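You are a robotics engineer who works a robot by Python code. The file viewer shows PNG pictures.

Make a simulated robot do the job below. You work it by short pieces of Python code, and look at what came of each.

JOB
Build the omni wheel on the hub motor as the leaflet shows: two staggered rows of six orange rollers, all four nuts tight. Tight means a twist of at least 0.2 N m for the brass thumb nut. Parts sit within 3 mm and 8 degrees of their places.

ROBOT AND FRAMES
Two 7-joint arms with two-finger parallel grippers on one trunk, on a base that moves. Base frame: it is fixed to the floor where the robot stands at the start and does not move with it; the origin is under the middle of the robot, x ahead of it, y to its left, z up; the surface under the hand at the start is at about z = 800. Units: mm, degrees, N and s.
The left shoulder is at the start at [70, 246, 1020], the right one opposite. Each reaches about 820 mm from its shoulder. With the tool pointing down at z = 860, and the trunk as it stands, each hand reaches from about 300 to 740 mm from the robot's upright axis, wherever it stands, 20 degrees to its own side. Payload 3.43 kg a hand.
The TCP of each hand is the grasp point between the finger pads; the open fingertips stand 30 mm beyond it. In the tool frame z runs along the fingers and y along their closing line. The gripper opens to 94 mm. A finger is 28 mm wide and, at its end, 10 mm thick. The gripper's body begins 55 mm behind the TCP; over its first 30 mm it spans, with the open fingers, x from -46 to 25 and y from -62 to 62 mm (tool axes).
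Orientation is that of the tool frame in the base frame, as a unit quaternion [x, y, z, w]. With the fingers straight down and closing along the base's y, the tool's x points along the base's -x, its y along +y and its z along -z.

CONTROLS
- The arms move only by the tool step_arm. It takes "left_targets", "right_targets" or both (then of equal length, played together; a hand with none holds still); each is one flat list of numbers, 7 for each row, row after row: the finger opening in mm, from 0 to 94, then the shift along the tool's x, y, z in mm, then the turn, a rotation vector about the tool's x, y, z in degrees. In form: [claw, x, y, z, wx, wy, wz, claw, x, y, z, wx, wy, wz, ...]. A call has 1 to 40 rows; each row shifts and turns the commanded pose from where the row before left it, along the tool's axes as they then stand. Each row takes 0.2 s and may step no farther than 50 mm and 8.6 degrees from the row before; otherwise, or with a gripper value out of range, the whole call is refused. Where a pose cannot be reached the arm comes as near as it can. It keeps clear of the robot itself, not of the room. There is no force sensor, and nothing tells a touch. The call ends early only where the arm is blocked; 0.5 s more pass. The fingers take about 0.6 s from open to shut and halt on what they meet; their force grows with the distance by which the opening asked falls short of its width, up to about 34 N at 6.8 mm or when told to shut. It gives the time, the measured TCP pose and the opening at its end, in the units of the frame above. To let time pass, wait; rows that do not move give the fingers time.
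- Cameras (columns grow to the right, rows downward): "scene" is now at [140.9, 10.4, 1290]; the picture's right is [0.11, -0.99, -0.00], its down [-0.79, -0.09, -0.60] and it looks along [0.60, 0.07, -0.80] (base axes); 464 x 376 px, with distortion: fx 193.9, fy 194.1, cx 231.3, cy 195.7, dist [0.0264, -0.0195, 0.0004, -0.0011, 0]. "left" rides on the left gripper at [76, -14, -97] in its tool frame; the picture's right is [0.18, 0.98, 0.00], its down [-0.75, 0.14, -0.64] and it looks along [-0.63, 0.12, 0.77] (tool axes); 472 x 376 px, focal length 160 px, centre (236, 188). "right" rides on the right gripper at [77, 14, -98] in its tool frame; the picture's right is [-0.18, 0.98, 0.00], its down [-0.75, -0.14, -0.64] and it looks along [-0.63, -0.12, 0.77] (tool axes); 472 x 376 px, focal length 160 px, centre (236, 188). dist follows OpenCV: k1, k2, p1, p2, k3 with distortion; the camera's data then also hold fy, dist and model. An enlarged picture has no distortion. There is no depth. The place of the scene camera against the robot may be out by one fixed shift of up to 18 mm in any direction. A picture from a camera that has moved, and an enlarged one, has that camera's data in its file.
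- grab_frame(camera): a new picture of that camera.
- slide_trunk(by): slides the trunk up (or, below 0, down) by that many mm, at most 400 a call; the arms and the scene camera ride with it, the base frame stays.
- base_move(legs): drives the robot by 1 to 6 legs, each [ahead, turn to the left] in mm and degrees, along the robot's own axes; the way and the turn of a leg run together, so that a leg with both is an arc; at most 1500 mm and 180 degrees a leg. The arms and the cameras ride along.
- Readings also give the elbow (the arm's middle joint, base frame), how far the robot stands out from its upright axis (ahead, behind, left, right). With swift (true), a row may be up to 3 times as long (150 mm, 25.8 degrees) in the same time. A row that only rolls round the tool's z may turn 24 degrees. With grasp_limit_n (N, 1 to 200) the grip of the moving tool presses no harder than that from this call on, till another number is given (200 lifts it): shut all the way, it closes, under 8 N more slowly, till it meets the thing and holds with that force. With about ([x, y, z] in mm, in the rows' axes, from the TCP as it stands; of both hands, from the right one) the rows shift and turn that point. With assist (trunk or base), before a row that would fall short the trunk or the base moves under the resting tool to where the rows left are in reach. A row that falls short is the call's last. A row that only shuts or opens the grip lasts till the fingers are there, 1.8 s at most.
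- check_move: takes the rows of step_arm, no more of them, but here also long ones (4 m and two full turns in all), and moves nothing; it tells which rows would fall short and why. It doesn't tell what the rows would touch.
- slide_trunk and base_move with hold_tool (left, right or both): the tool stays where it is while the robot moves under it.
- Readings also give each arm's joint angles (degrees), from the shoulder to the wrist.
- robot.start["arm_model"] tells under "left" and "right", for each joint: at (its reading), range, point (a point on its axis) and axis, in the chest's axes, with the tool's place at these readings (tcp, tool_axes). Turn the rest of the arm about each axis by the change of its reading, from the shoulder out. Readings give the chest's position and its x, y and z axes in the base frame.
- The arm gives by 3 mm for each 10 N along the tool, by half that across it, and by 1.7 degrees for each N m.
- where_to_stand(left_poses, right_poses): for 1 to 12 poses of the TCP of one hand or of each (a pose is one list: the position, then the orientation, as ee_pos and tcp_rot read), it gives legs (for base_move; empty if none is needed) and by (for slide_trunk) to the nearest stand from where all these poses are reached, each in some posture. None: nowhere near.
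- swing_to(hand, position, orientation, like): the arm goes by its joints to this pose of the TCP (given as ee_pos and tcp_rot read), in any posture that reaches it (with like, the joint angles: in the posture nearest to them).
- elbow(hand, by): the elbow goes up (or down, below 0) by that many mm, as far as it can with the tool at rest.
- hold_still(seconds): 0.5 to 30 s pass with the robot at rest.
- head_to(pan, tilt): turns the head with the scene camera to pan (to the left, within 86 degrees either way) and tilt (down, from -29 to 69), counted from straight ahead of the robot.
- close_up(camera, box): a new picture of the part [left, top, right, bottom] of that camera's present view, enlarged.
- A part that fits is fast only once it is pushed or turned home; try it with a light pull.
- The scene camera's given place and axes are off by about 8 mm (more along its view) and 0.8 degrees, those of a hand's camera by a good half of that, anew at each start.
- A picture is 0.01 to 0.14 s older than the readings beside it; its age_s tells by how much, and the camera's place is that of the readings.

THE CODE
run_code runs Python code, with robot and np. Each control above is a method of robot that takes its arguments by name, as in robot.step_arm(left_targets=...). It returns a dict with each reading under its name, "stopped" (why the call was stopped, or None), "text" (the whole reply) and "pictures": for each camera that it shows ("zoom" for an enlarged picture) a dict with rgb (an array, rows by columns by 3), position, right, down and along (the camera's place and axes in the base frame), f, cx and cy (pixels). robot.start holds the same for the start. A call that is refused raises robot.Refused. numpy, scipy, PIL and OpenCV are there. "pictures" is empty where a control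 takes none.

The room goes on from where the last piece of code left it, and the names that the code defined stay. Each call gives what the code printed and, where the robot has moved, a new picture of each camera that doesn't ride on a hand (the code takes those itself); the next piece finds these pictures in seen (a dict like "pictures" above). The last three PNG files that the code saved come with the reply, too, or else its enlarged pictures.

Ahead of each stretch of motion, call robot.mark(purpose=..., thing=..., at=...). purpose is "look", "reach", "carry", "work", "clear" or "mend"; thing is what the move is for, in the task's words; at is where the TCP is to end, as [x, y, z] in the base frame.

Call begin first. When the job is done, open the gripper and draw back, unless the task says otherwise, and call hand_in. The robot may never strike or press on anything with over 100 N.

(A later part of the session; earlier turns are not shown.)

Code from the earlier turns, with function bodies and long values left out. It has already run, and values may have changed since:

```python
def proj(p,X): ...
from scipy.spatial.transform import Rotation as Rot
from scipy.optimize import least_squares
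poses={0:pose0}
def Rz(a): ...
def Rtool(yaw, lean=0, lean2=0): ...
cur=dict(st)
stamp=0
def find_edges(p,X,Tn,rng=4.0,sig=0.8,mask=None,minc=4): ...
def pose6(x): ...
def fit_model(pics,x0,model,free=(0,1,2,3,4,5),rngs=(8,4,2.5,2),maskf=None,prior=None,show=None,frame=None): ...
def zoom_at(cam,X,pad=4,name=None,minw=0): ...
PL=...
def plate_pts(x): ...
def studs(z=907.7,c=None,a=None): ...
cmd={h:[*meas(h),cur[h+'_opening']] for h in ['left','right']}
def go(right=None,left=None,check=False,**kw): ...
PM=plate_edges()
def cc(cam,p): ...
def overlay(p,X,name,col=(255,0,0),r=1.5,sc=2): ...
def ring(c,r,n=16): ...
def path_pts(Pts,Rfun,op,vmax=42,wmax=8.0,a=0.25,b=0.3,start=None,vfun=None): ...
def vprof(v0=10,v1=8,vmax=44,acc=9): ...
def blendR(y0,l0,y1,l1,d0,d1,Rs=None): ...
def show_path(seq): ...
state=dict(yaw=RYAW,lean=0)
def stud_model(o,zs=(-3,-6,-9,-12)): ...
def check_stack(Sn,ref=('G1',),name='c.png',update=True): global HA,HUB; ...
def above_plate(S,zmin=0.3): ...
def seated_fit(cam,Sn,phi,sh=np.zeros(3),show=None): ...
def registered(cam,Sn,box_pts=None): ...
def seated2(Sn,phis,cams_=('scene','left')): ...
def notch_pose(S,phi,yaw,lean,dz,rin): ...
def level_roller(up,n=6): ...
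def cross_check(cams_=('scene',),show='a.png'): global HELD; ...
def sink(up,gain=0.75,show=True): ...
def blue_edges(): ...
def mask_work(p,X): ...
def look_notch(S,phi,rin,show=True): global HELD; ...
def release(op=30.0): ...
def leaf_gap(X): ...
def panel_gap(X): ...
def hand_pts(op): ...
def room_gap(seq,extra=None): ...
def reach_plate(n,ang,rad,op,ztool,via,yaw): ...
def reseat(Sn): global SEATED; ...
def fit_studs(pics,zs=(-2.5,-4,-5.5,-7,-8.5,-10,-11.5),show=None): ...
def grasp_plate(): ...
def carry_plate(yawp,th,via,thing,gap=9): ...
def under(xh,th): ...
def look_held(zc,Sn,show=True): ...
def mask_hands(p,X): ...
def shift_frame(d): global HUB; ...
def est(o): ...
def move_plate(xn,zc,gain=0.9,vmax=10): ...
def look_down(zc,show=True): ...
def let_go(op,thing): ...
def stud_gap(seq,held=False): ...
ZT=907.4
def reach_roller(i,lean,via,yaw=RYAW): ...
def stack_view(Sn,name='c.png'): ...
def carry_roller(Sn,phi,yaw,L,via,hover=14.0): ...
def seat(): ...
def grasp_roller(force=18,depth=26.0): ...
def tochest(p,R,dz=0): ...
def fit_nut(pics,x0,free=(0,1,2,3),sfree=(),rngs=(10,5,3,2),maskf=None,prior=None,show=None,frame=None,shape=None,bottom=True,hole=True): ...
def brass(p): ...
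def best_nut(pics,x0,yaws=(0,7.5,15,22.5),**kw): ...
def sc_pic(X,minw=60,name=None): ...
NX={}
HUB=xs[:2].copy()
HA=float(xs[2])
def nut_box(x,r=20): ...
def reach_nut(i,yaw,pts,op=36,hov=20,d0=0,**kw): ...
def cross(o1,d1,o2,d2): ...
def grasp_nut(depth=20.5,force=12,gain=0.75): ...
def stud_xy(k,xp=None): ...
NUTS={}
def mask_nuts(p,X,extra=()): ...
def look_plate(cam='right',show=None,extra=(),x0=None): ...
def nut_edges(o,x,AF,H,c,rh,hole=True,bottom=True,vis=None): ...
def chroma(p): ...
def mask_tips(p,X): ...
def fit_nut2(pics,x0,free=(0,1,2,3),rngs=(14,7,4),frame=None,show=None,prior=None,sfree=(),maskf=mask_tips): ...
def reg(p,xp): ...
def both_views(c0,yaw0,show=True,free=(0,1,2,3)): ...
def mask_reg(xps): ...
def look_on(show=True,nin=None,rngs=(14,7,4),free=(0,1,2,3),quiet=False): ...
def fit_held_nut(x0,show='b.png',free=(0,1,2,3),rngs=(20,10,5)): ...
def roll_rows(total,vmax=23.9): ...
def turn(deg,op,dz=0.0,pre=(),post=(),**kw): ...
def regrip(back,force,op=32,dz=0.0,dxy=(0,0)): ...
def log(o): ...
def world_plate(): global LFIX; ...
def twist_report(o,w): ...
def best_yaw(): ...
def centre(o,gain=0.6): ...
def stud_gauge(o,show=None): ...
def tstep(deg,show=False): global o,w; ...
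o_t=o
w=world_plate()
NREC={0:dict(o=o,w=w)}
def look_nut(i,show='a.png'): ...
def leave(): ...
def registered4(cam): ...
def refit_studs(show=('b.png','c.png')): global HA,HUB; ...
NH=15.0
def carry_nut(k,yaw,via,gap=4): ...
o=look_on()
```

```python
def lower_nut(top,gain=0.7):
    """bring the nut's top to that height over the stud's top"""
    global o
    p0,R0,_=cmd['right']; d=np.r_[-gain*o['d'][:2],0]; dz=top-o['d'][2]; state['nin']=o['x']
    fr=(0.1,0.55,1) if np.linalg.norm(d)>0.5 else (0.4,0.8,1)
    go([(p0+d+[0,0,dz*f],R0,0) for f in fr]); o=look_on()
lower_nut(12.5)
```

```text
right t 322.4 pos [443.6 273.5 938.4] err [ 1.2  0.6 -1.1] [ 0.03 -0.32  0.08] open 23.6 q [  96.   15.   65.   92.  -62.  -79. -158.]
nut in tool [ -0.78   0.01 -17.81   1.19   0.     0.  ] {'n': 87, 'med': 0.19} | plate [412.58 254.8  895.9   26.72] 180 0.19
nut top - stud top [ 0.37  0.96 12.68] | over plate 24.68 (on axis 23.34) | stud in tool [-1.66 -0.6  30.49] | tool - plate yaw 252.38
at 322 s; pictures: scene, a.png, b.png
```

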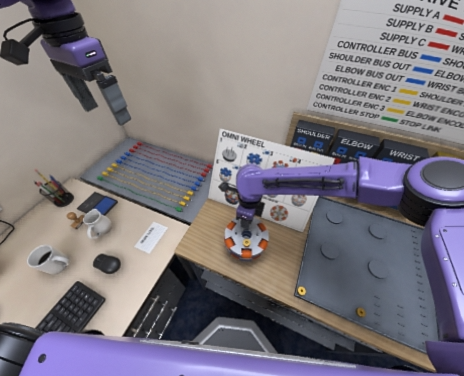

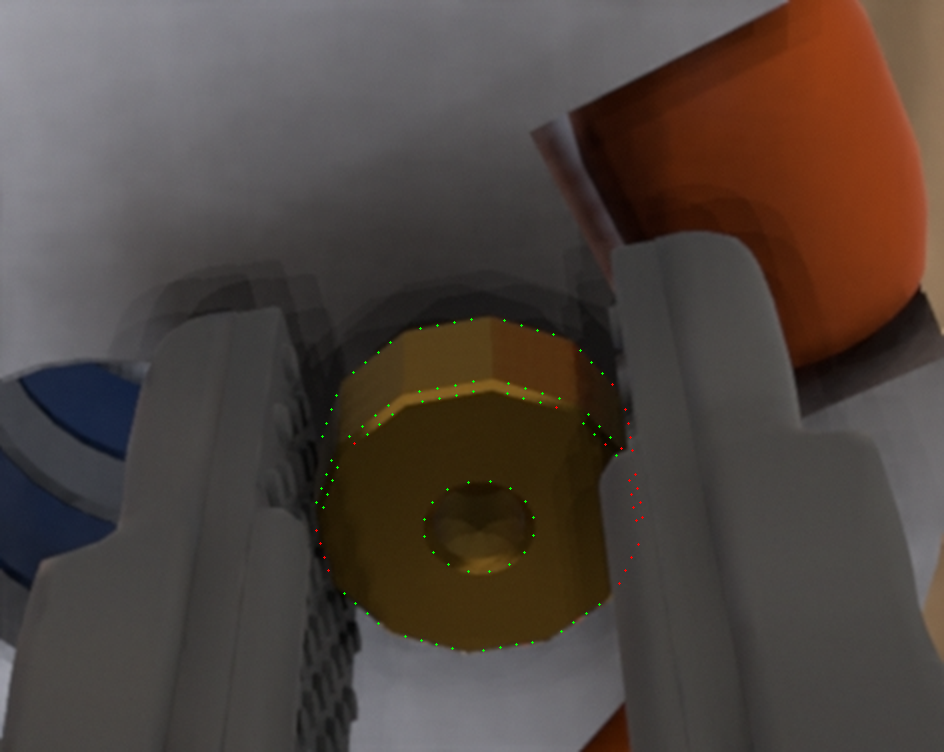

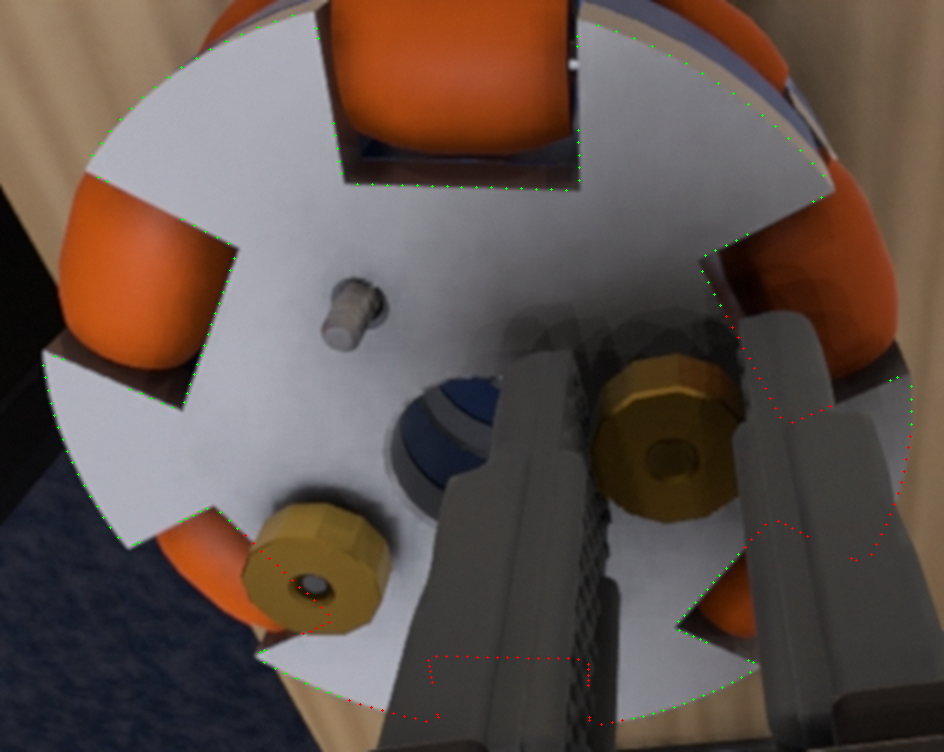

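```python
lower_nut(5.8,gain=0.6)
p0,R0,_=cmd['right']
for tot in (270,300,330):
    a=np.cumsum(roll_rows(tot)); go([(p0,R0@Rot.from_euler('z',x_,degrees=True).as_matrix(),0) for x_ in a],check=True)
```

```text
right t 323.3 pos [444.5 273.2 932.5] err [ 2.3  0.9 -0.1] [-0.06 -0.25  0.08] open 23.6 q [  96.   15.   65.   91.  -63.  -78. -159.]
nut in tool [ -0.71   0.03 -17.96   1.56   0.     0.  ] {'n': 87, 'med': 0.23} | plate [412.16 256.04 895.38  26.58] 174 0.22
nut top - stud top [0.05 0.38 7.22] | over plate 19.22 (on axis 18.69) | stud in tool [-1.07 -0.17 25.18] | tool - plate yaw 252.51
13 rows: every row is in reach
14 rows: every row is in reach
15 rows: every row is in reach
at 323 s; pictures: scene, a.png, b.png
```

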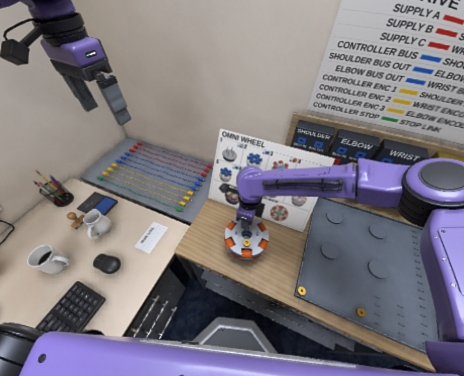

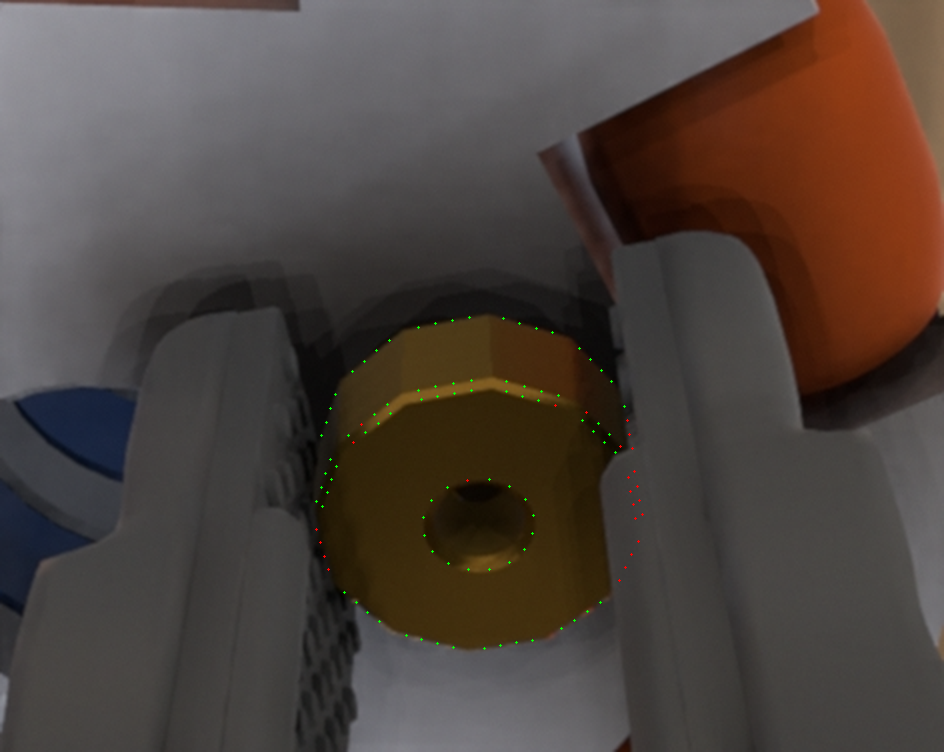

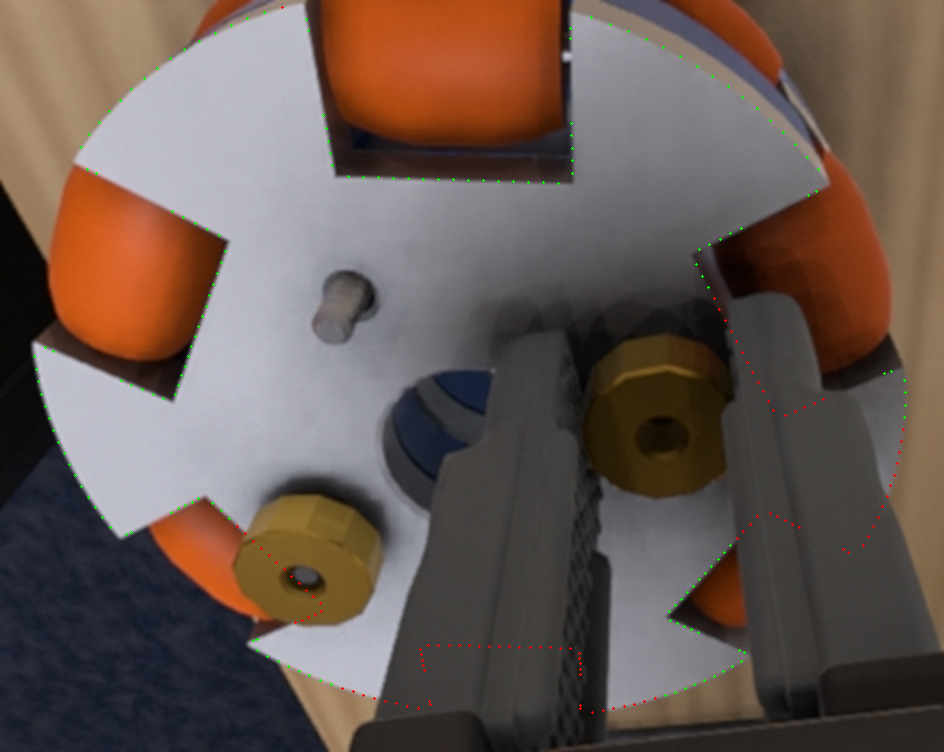

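```python
robot.mark(purpose='work',thing='brass thumb nut',at=list(map(float,cmd['right'][0]-[0,0,2])))
state['nin']=o['x']; turn(330,0,dz=0.7); o=look_on(); print(np.round(stud_gauge(o),2))
```

```text
right t 327.0 pos [443.2 271.5 932.2] err [ 1.  -0.8  0.3] [-0.1  -0.21  0.07] open 23.6 q [125. -15.  27.  91. -14. -41. 133.]
nut in tool [ -0.45  -0.05 -17.42   1.55   0.     0.  ] {'n': 87, 'med': 0.27} | plate [411.91 255.29 896.2   26.52] 175 0.19
nut top - stud top [-0.18  0.47  6.72] | over plate 18.72 (on axis 18.03) | stud in tool [-0.91 -0.13 24.14] | tool - plate yaw 282.52
[-3.17  0.71  0.3 ]
at 327 s; pictures: scene, a.png, b.png
```

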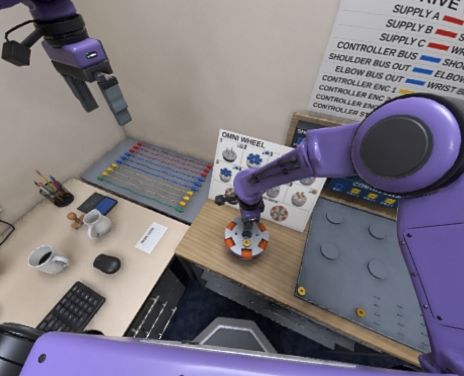

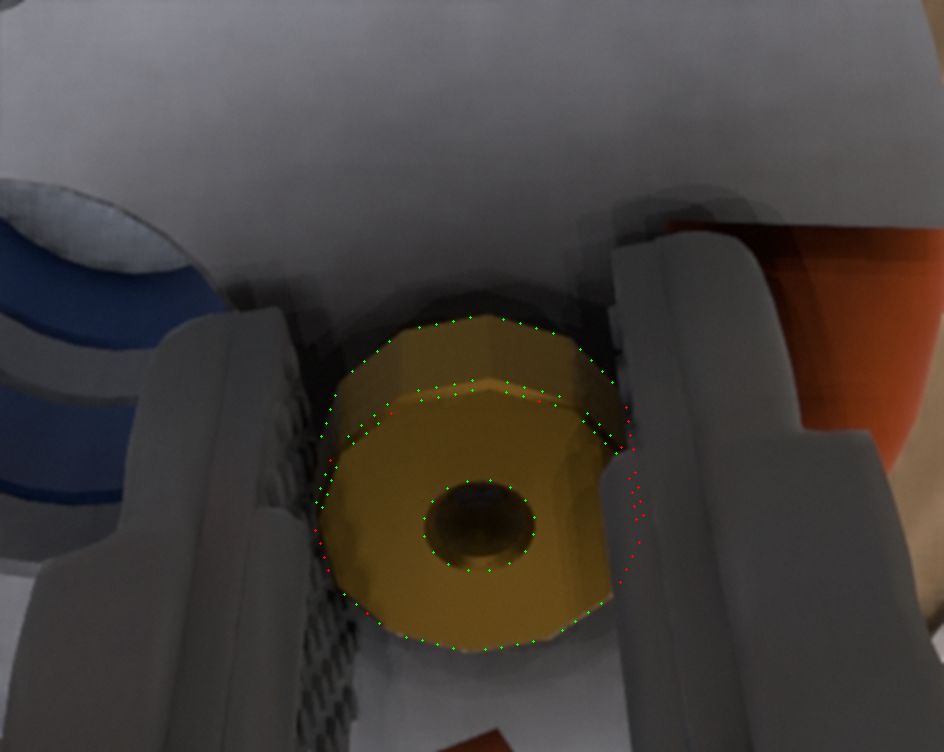

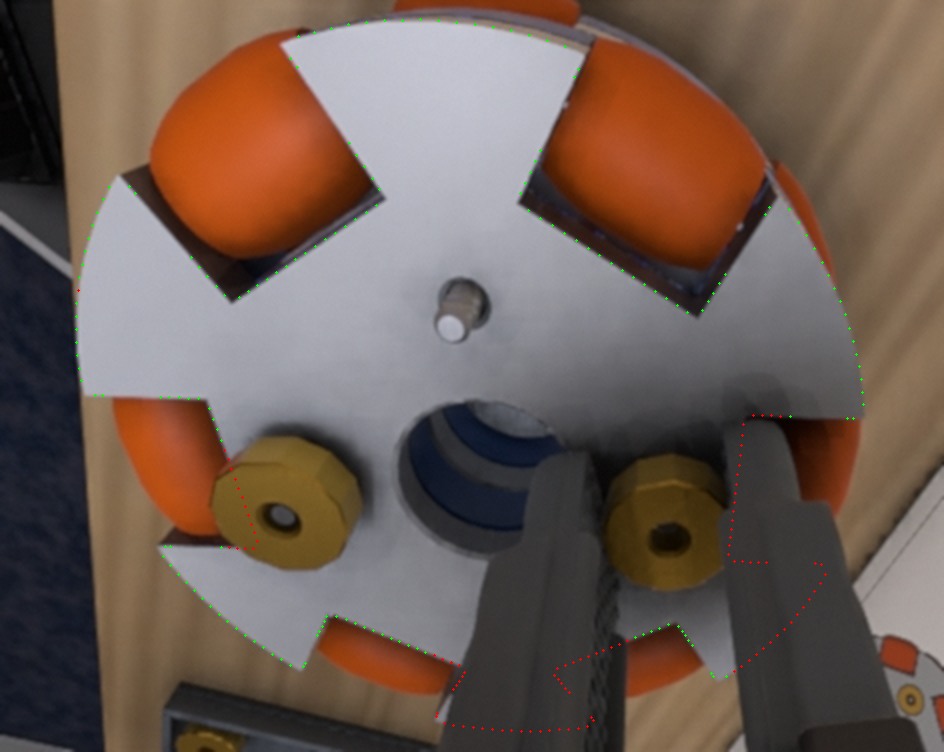

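```python
def stroke(back,fwd,force=10,dz=0.0,dxy=(0,0),feed=None,show=True):
    global o
    pre=regrip(back+float(np.clip(o['x'][3],-14,14)),force,dz=dz,dxy=dxy)
    turn(fwd,0,dz=fwd/360 if feed is None else feed,pre=pre,grasp_limit_n=force)
    state['nin']=np.array([-0.3,0,-20.8,0,0,0]); state['nin']=best_yaw(); o=look_on(show=show); print('gauge',np.round(stud_gauge(o),2),'yaw',round(state['yaw'],1))
stroke(330,300,dz=3.8,dxy=(0.3,0.0))
```

```text
right t 335.1 pos [442.3 272.6 935.2] err [-0.2  0.3  0.3] [ 0.23 -0.04 -0.01] open 23.9 q [122.  -9.  32.  92. -25. -45. 110.]
nut in tool [ -0.44  -0.05 -20.59   0.36   0.     0.  ] {'n': 92, 'med': 0.32} | plate [412.08 255.19 896.18  26.58] 205 0.14
nut top - stud top [-0.37  0.27  5.95] | over plate 17.95 (on axis 17.29) | stud in tool [-0.89 -0.09 26.54] | tool - plate yaw 314.03
gauge [-4.16  0.02  0.1 ] yaw -19.4
at 335 s; pictures: scene, a.png, b.png
```

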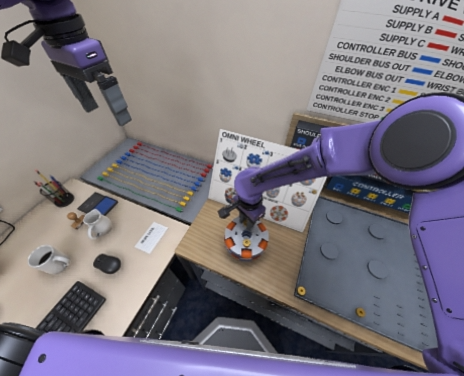

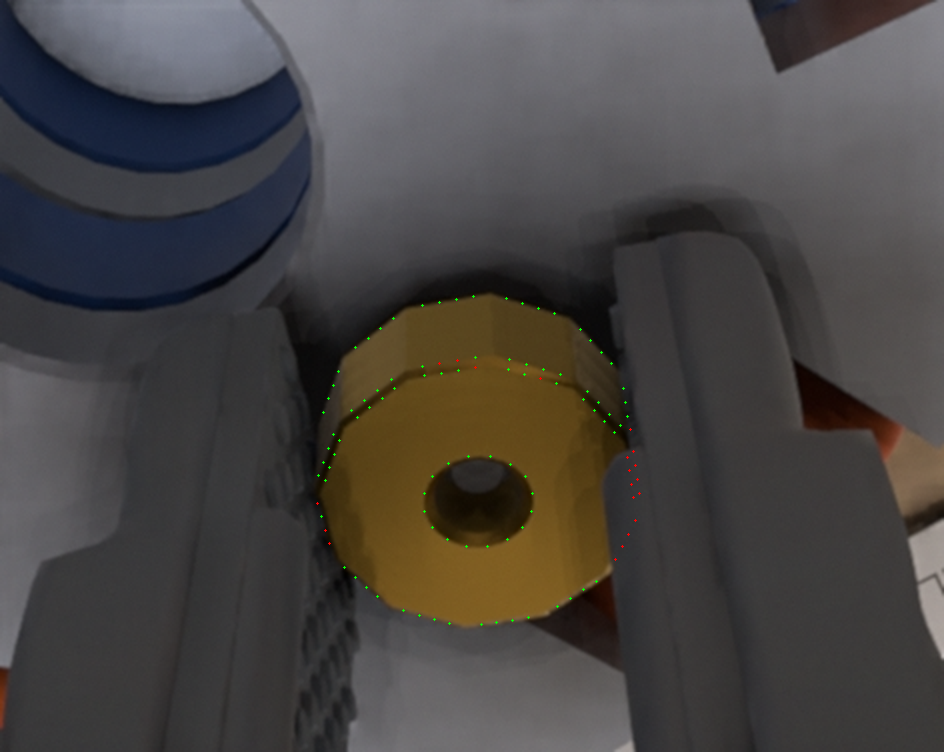

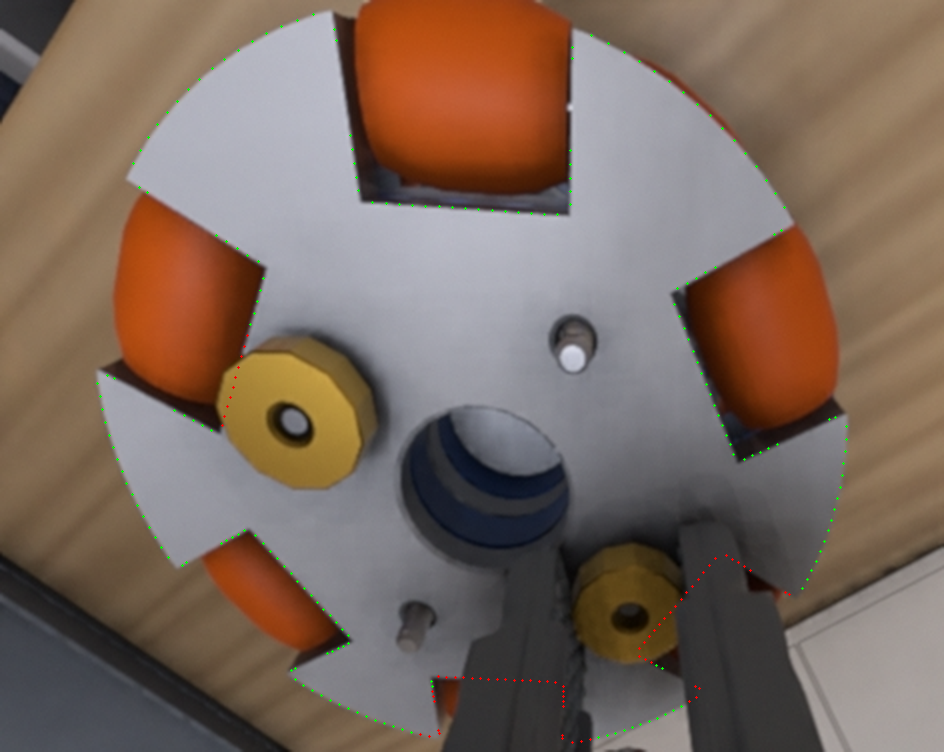

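```python
stroke(300,300,show=False)
assert o['ok'] and abs(o['x'][3])<6
stroke(300,300)
```

```text
right t 343.1 pos [443.6 271.4 932.7] err [ 1.1 -0.9 -1.4] [ 0.11 -0.02  0.08] open 23.9 q [121.  -8.  32.  91. -27. -45. 111.]
nut in tool [  0.28  -0.08 -19.95   1.26   0.     0.  ] {'n': 92, 'med': 0.25} | plate [412.06 255.74 895.36  26.54] 206 0.13
nut top - stud top [-0.51  0.33  5.51] | over plate 17.51 (on axis 16.63) | stud in tool [-0.31 -0.07 25.46] | tool - plate yaw 314.43
gauge [-3.34  0.02  0.12] yaw -19.1
right t 351.0 pos [442.3 271.3 930.7] err [-0.2 -1.  -2.5] [ 0.21 -0.15  0.22] open 23.5 q [120.  -8.  33.  92. -29. -45. 111.]
nut in tool [ -0.    -0.07 -19.07   1.47   0.     0.  ] {'n': 89, 'med': 0.33} | plate [411.49 255.31 895.24  26.59] 211 0.14
nut top - stud top [-0.41  0.26  4.4 ] | over plate 16.40 (on axis 15.70) | stud in tool [-0.47 -0.08 23.47] | tool - plate yaw 315.77
gauge [-2.52  0.03  0.21] yaw -17.8
at 351 s; pictures: scene, a.png, b.png
```

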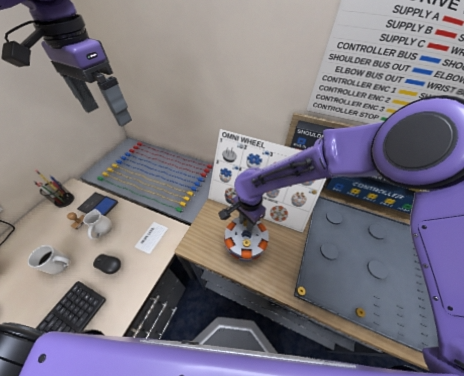

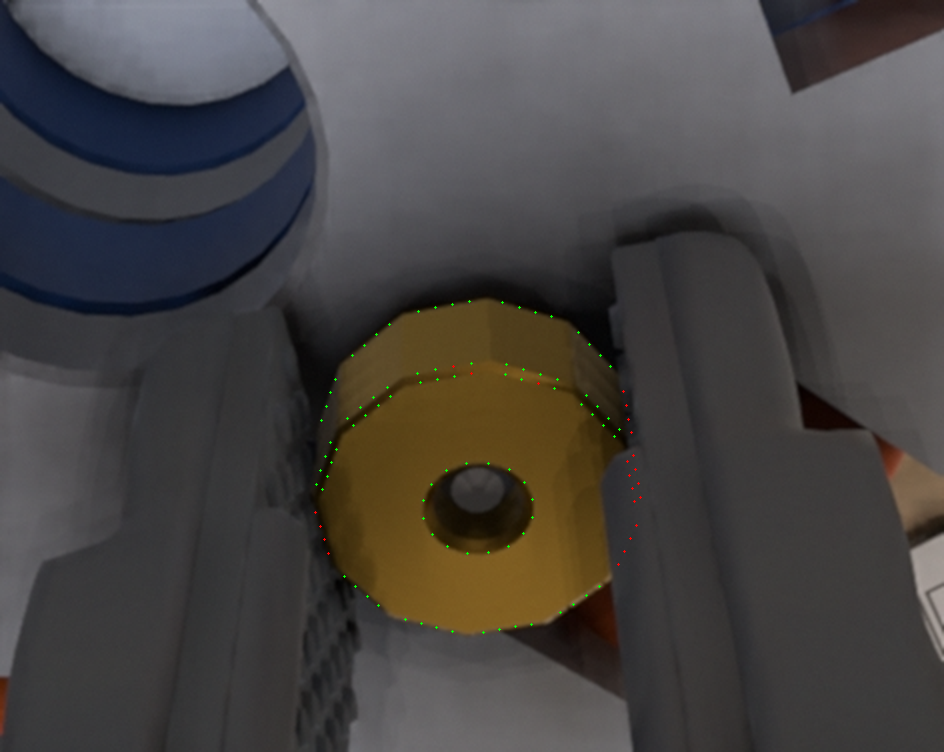

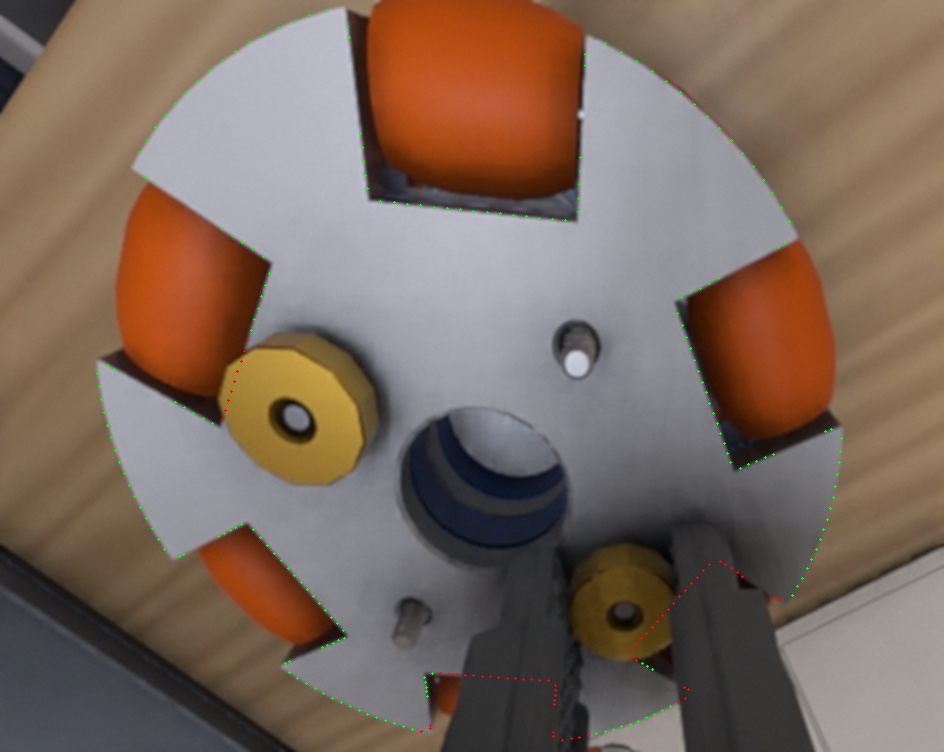

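```python
w=world_plate()
stroke(300,195,force=200,dz=1.0,feed=0.4); w=world_plate(); twist_report(o,w)
```

```text
scene [411.76 255.   897.86  26.58] 211 0.05 | left [410.74 253.64 895.1   26.64] 136 0.07 | 
right t 357.7 pos [443.2 273.4 932.6] err [ 0.7  1.1 -1.2] [-0.   -0.16  0.06] open 23.5 q [106.   8.  51.  91. -54. -64.  24.]
nut in tool [  0.56  -0.02 -20.86  -0.18   0.     0.  ] {'n': 89, 'med': 0.29} | plate [411.61 255.71 895.8   26.53] 210 0.18
nut top - stud top [-0.24 -0.38  3.98] | over plate 15.98 (on axis 15.37) | stud in tool [ 0.18 -0.21 24.84] | tool - plate yaw 62.23
gauge [-2.17 -0.    0.26] yaw 88.6
scene [411.38 254.97 897.35  26.54] 223 0.04 | left [410.17 253.83 895.5   26.61] 192 0.07 | 
wrist lag 0.19 | nut on plate (mod 30) 2.05 | plate yaw 26.61 | opening 23.5
at 358 s; pictures: scene, a.png, b.png
```

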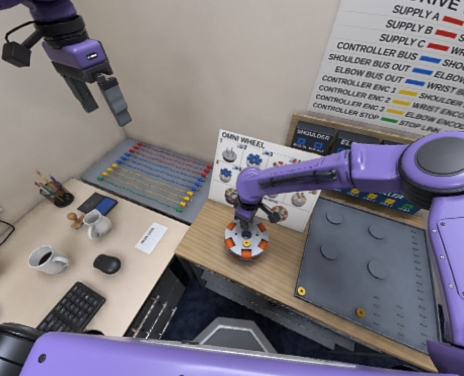

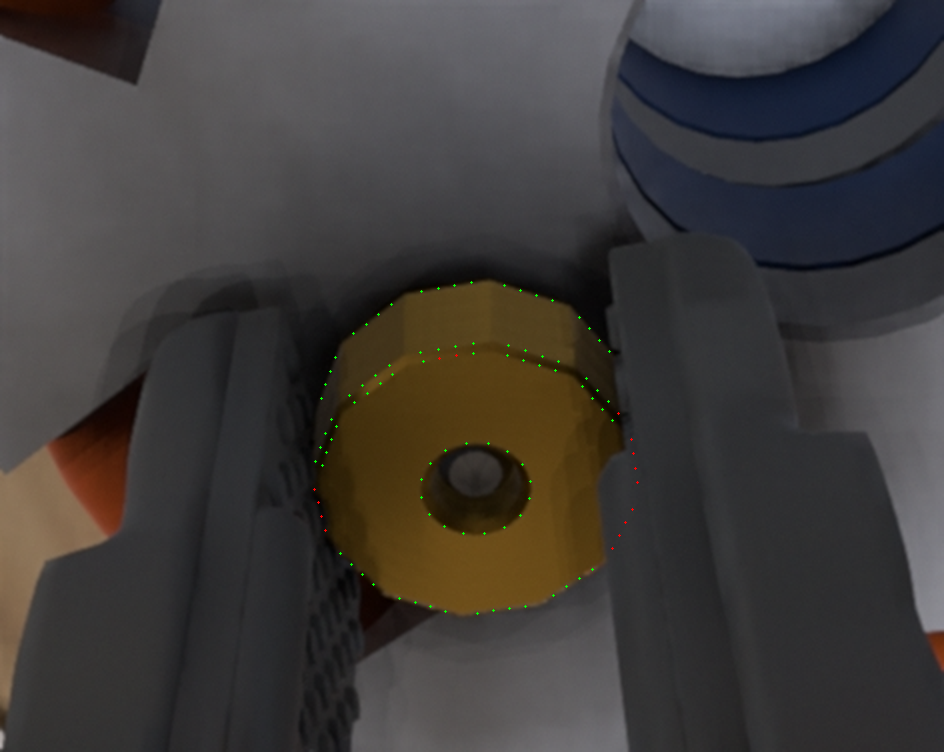

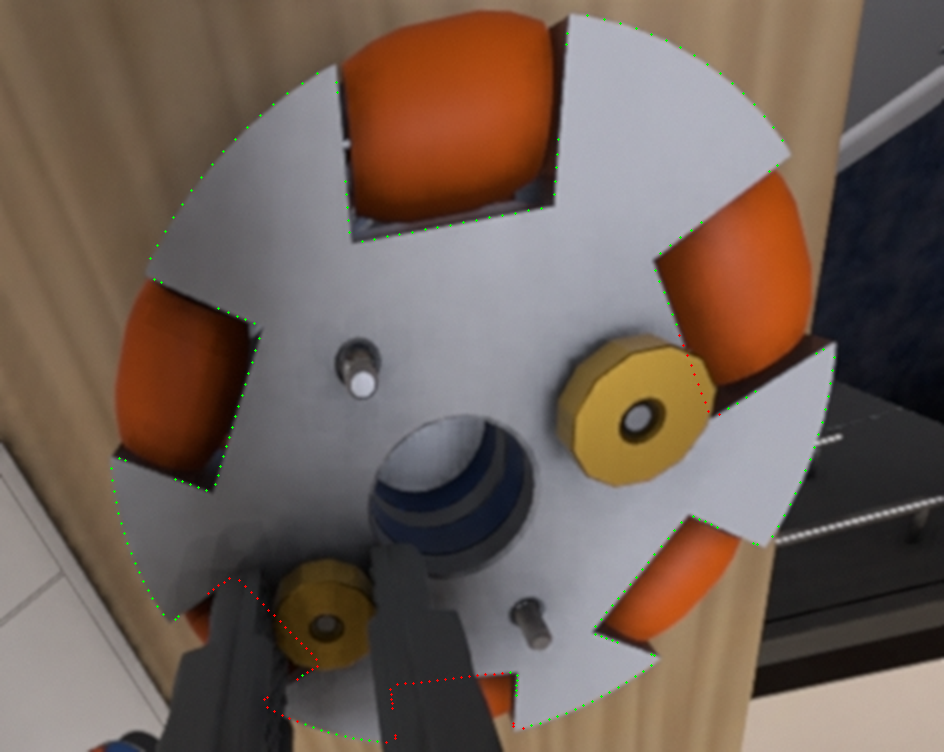

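```python
def tighten(steps,show=True):
    for dg in steps:
        py=w[1][3]; l0=o['x'][3]; tstep(dg,show=show); slip=(o['x'][3]-l0+5)%30-5
        print('slip %.1f hub turned %.2f'%(slip,w[1][3]-py))
        if abs(slip)>3.5 or abs(w[1][3]-py)>0.7 or not o['ok']: return True
    return False
done=tighten([45,45]); print(done,state['yaw'])
```

```text
right t 358.9 pos [443.6 273.2 932.5] err [ 1.1  0.9 -1.3] [-0.06 -0.15  0.3 ] open 23.5 q [112.   2.  43.  91. -46. -56.  62.]
nut in tool [  0.78  -0.07 -20.46  -0.37   0.     0.  ] {'n': 92, 'med': 0.27} | plate [412.04 256.47 895.67  26.42] 193 0.2
nut top - stud top [-0.7  -0.16  4.19] | over plate 16.19 (on axis 15.21) | stud in tool [ 0.16 -0.29 24.66] | tool - plate yaw 17.52
scene [411.69 255.04 896.76  26.54] 187 0.05 | left [410.56 253.71 895.49  26.58] 198 0.07 | 
wrist lag 0.45 | nut on plate (mod 30) 17.15 | plate yaw 26.58 | opening 23.5
gauge [-2.01  0.02  0.35]
slip -0.2 hub turned -0.03
right t 360.1 pos [443.9 272.  932.2] err [ 1.4 -0.3 -1.6] [ 0.11 -0.23  0.09] open 23.5 q [118.  -5.  36.  91. -34. -48.  99.]
nut in tool [  0.71  -0.08 -20.49   0.08   0.     0.  ] {'n': 88, 'med': 0.34} | plate [411.62 255.83 895.18  26.4 ] 207 0.21
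nut top - stud top [-0.71  0.26  4.24] | over plate 16.24 (on axis 15.15) | stud in tool [ 0.01 -0.17 24.74] | tool - plate yaw 332.41
scene [411.35 255.2  899.15  26.5 ] 171 0.05 | left [410.45 254.19 895.25  26.61] 133 0.07 | 
wrist lag 0.37 | nut on plate (mod 30) 2.49 | plate yaw 26.61 | opening 23.5
gauge [-1.91  0.04  0.38]
slip 0.4 hub turned 0.03
False -1.3545829883688043
at 360 s; pictures: scene, a.png, b.png
```

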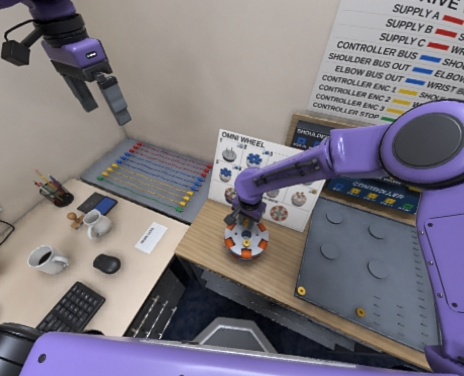

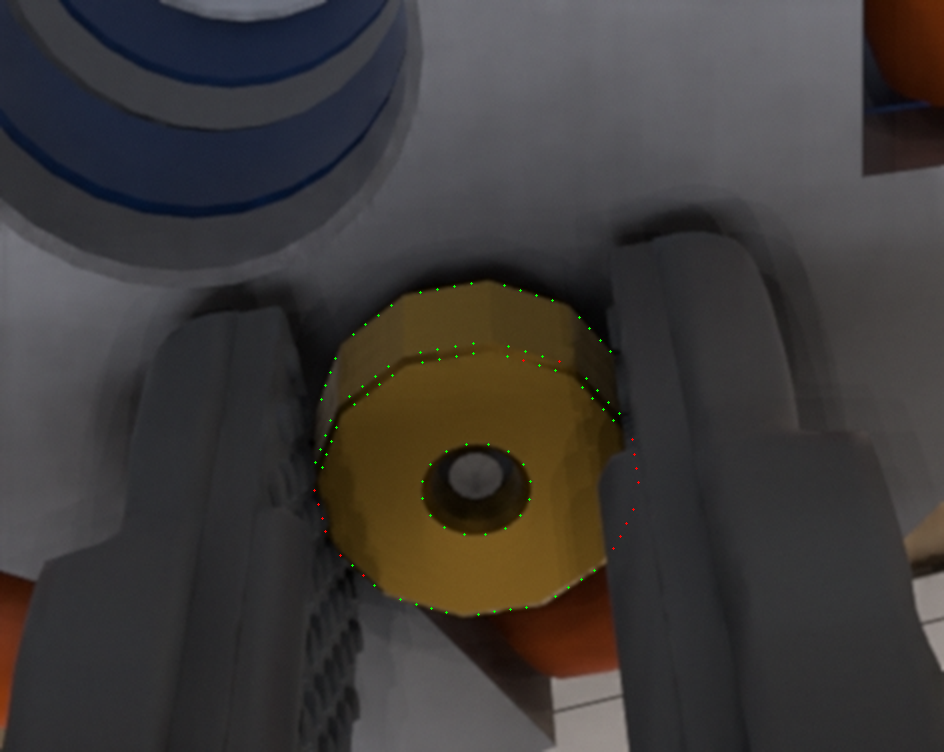

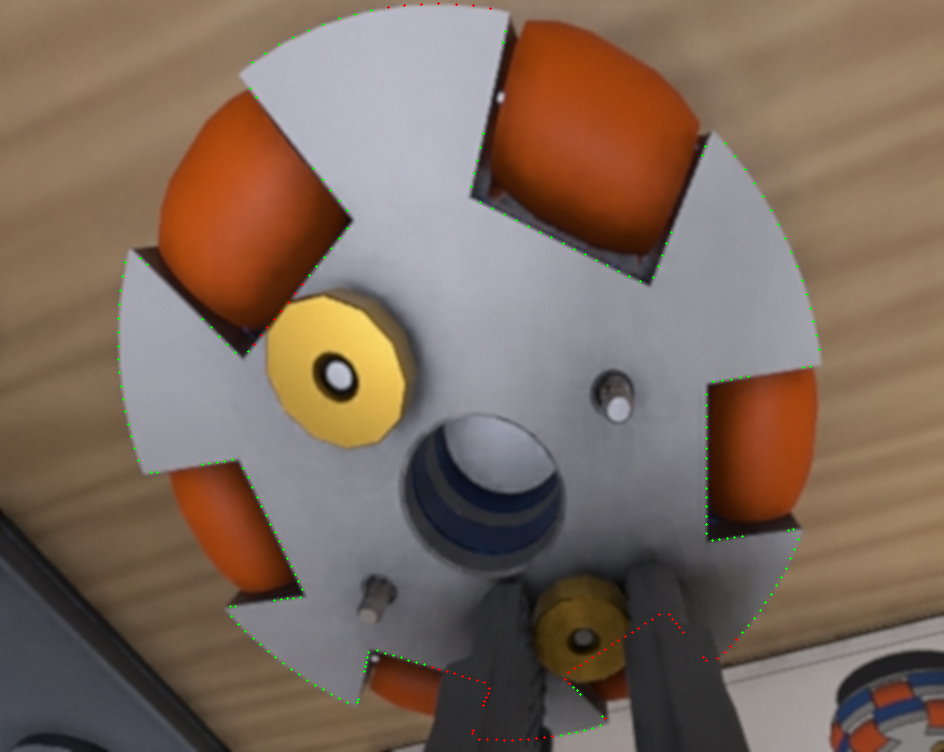

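```python
stroke(210,45,force=200,feed=0.1,show=False); w=world_plate(); twist_report(o,w)
if abs(o['x'][3])<3.5: done=tighten([25,25,25]); print(done,state['yaw'])
```

```text
right t 364.6 pos [442.9 271.9 933.5] err [ 0.4 -0.4 -0.2] [ 0.1  -0.13  0.53] open 23.7 q [ 98.  14.  62.  91. -62. -75. -45.]
nut in tool [  0.71  -0.02 -22.09  13.77   0.     0.  ] {'n': 92, 'med': 0.24} | plate [411.76 256.17 895.53  26.39] 162 0.17
nut top - stud top [ 0.4  -0.19  3.64] | over plate 15.64 (on axis 14.97) | stud in tool [ 0.26 -0.05 25.72] | tool - plate yaw 137.91
gauge [-3.36  0.6   0.56] yaw 163.7
scene [412.03 255.17 897.95  26.39] 216 0.05 | left [410.8  253.93 894.85  26.44] 193 0.06 | 
wrist lag 0.62 | nut on plate (mod 30) 1.68 | plate yaw 26.44 | opening 23.7
at 365 s; pictures: scene, 1170_zoom.png, 1172_zoom.png, 1174_zoom.png
```

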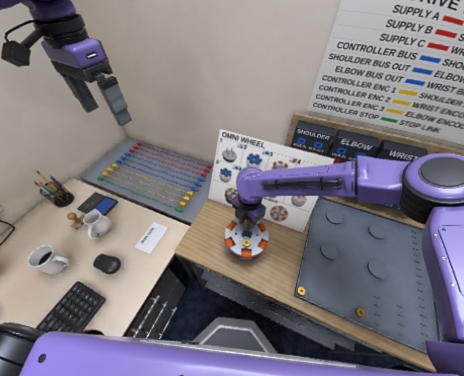

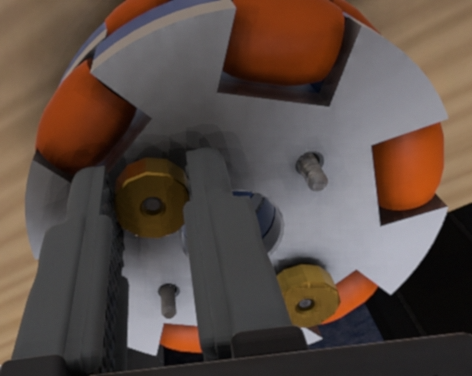

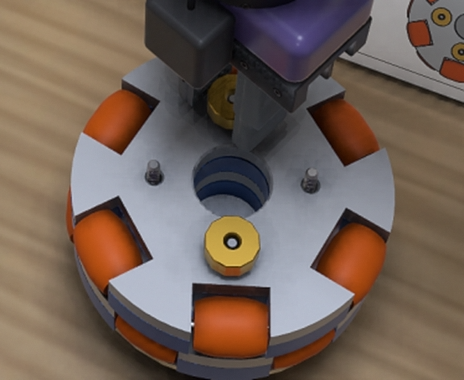

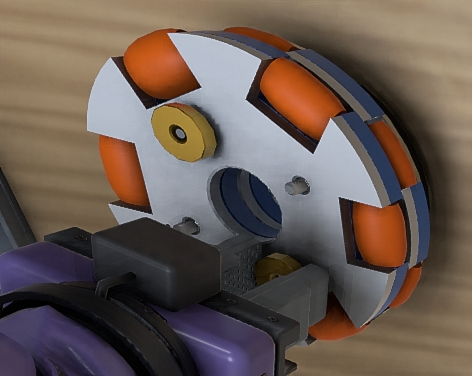

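```python
def finish_nut():
    global o,w
    o_t=o; let_go(36,'brass thumb nut')
    state['nin']=o['x']; state['nin']=best_yaw(); o=look_on(show=False); w=world_plate(); twist_report(o,w)
    sp=((o_t['ty']-o_t['xp'][3])-(o['ty']-o['xp'][3])+180)%360-180; print('spring of the wrist %.2f -> %.2f N m'%(sp,sp/1.7),'gauge',np.round(stud_gauge(o),2))
    NUTS[state['k']]=o['c'].copy(); NREC[state['k']]=dict(o=o,w=w,sp=sp); return sp
sp=finish_nut()
reach_nut(3,181.8,leave()+[np.array([455,20,960.]),NX[3][:3]+[20,20,75]],d0=8)
pn=look_nut(3); pics=refit_studs()
```

```text
right t 365.2 pos [442.9 272.  933.3] err [ 0.4 -0.3 -0.4] [ 0.08 -0.24  0.06] open 36.4 q [ 98.  14.  62.  91. -62. -75. -45.]
nut in tool [  0.79  -0.09 -21.76 -15.2    0.     0.  ] {'n': 101, 'med': 0.23} | plate [411.22 255.16 896.1   26.41] 183 0.18
nut top - stud top [ 0.45 -0.21  3.7 ] | over plate 15.70 (on axis 14.95) | stud in tool [ 0.28  0.02 25.46] | tool - plate yaw 137.31
scene [411.78 255.   898.39  26.39] 215 0.04 | left [410.86 253.89 894.91  26.44] 189 0.06 | 
wrist lag 0.03 | nut on plate (mod 30) 2.10 | plate yaw 26.44 | opening 36.4
spring of the wrist 0.60 -> 0.35 N m gauge [-3.53  0.46  0.57]
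16 rows: every row is in reach
right t 369.0 pos [ 389.9 -149.3  869.5] err [ 0.  -0.3 -1.8] [ 0.12 -0.23  0.15] open 36.4 q [ 101.  112.   40.  138. -102.  -80. -101.]
nut 4 [ 389.1  -149.22  821.27    1.2     0.      0.  ] {'n': 90, 'med': 0.11} in tool [-1.69  0.59 48.51]
scene [411.69 255.13 899.74  26.38  -0.14   0.12] 258 0.05
left [411.09 254.39 895.03  26.4   -0.02   0.02] 255 0.08
studs [411.15 256.79  26.66   2.96] 49 0.1
at 369 s; pictures: scene, a.png, b.png, c.png
```

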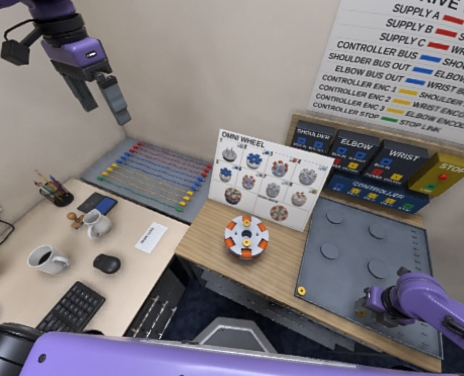

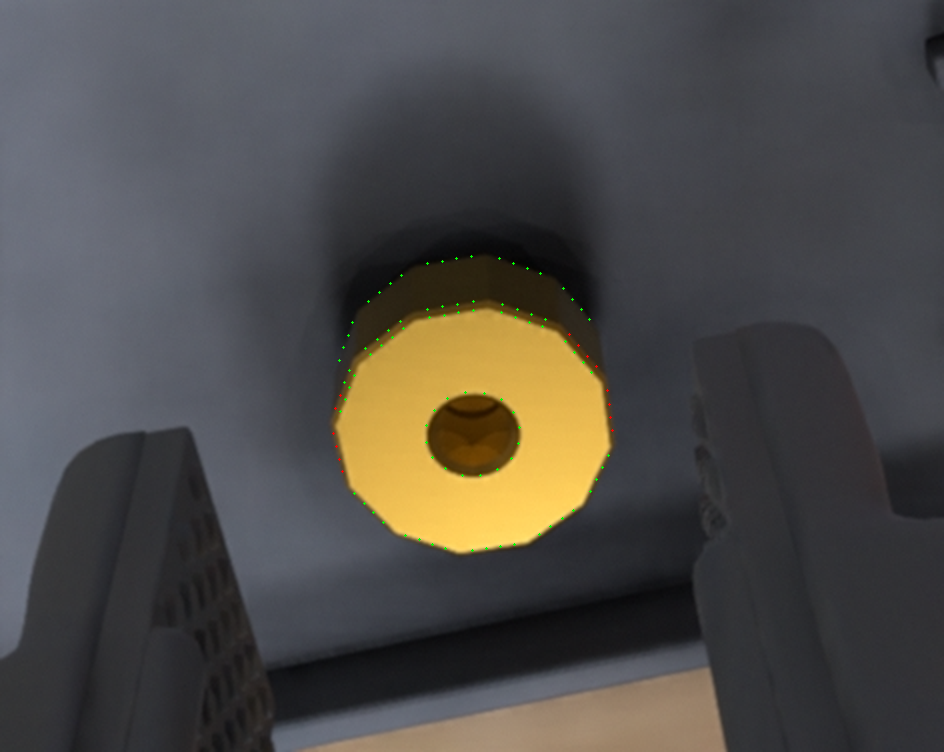

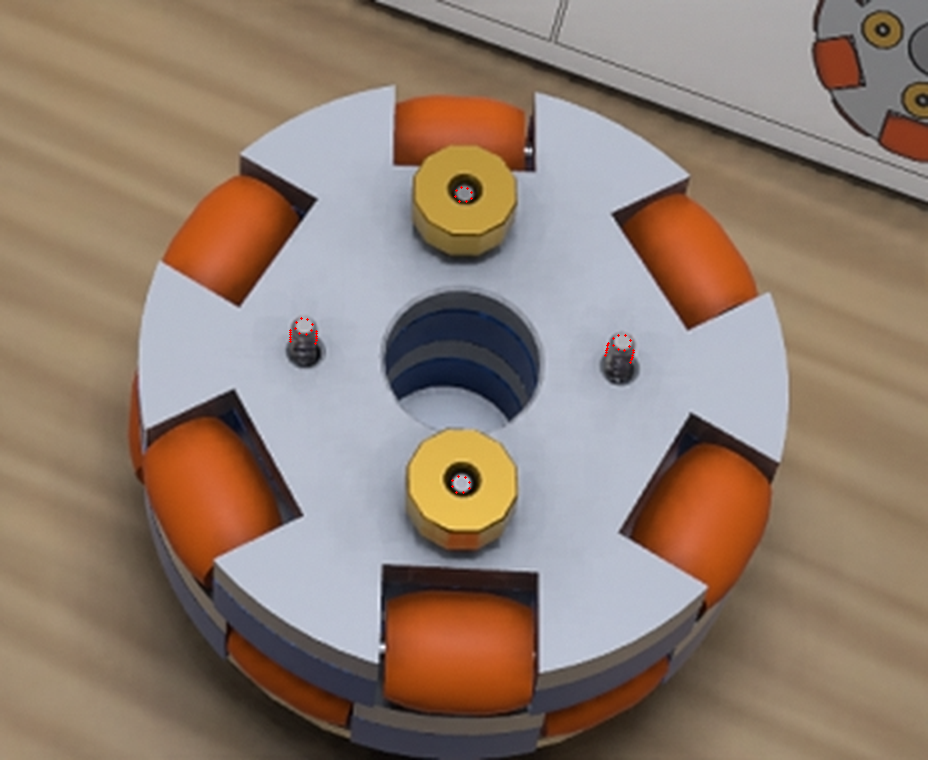

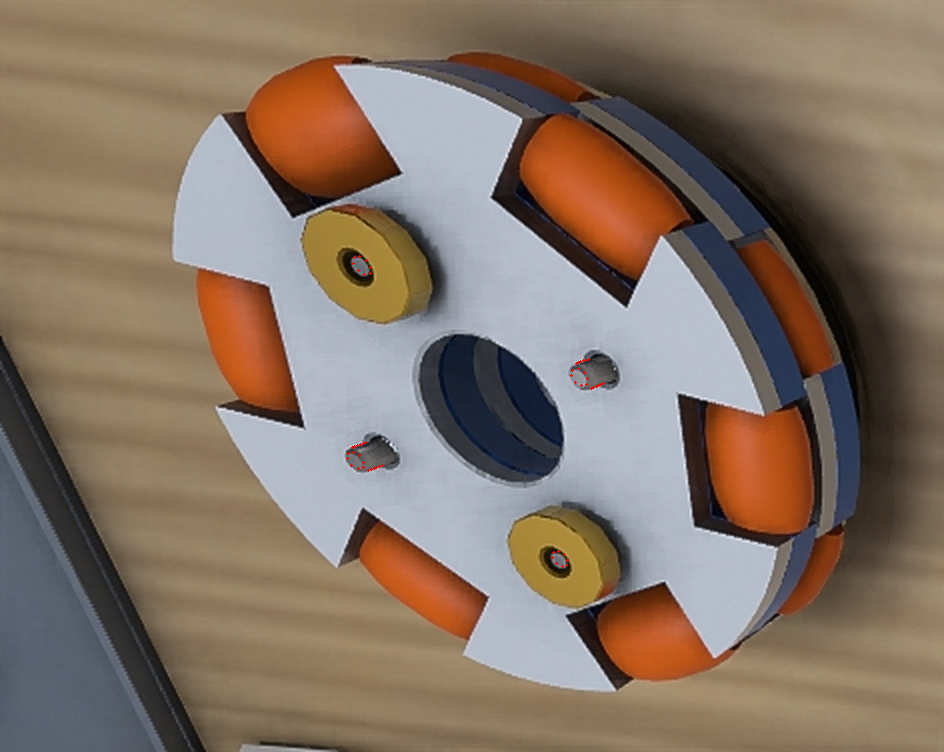

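```python
x,info,p=grasp_nut(depth=21.3,force=16)
assert info['med']<0.4 and abs(x[0])<2.5 and -24<x[2]<-17
carry_nut(1,287,lambda ph:[[440,-40,935],[415,150,985],ph+[2,-20,30]])
o=look_on(); print(cur["right joints allow a turn about the tool's z of"])
```

```text
move [ -1.3  -0.5 -27.2]
right t 371.3 pos [ 389.6 -150.4  840.8] err [ 1.  -0.9 -3.3] [ 0.12 -0.23  0.15] open 23.6 q [ 101.  108.   34.  134. -107.  -73. -100.]
held [ -0.19  -0.06 -20.67  -0.39   0.     0.  ] {'n': 91, 'med': 0.22}
19 rows: every row is in reach
over the studs 26.0 (np.float64(143.9), np.float64(254.6))
right t 375.7 pos [395.9 288.9 945.3] err [ 1.  -0.2 -1.8] [ 0.07 -0.48 -0.17] open 23.5 q [  94.   12.   69.   95.  -64.  -82. -157.]
nut in tool [ -0.33  -0.05 -20.77  -0.18   0.     0.  ] {'n': 83, 'med': 0.25} | plate [412.62 255.11 895.49  26.35] 166 0.14
nut top - stud top [ 0.14  0.83 17.34] | over plate 29.34 (on axis 28.17) | stud in tool [-1.06 -0.46 38.11] | tool - plate yaw 260.49
[270.0, -20.0]
at 376 s; pictures: scene, a.png, b.png
```

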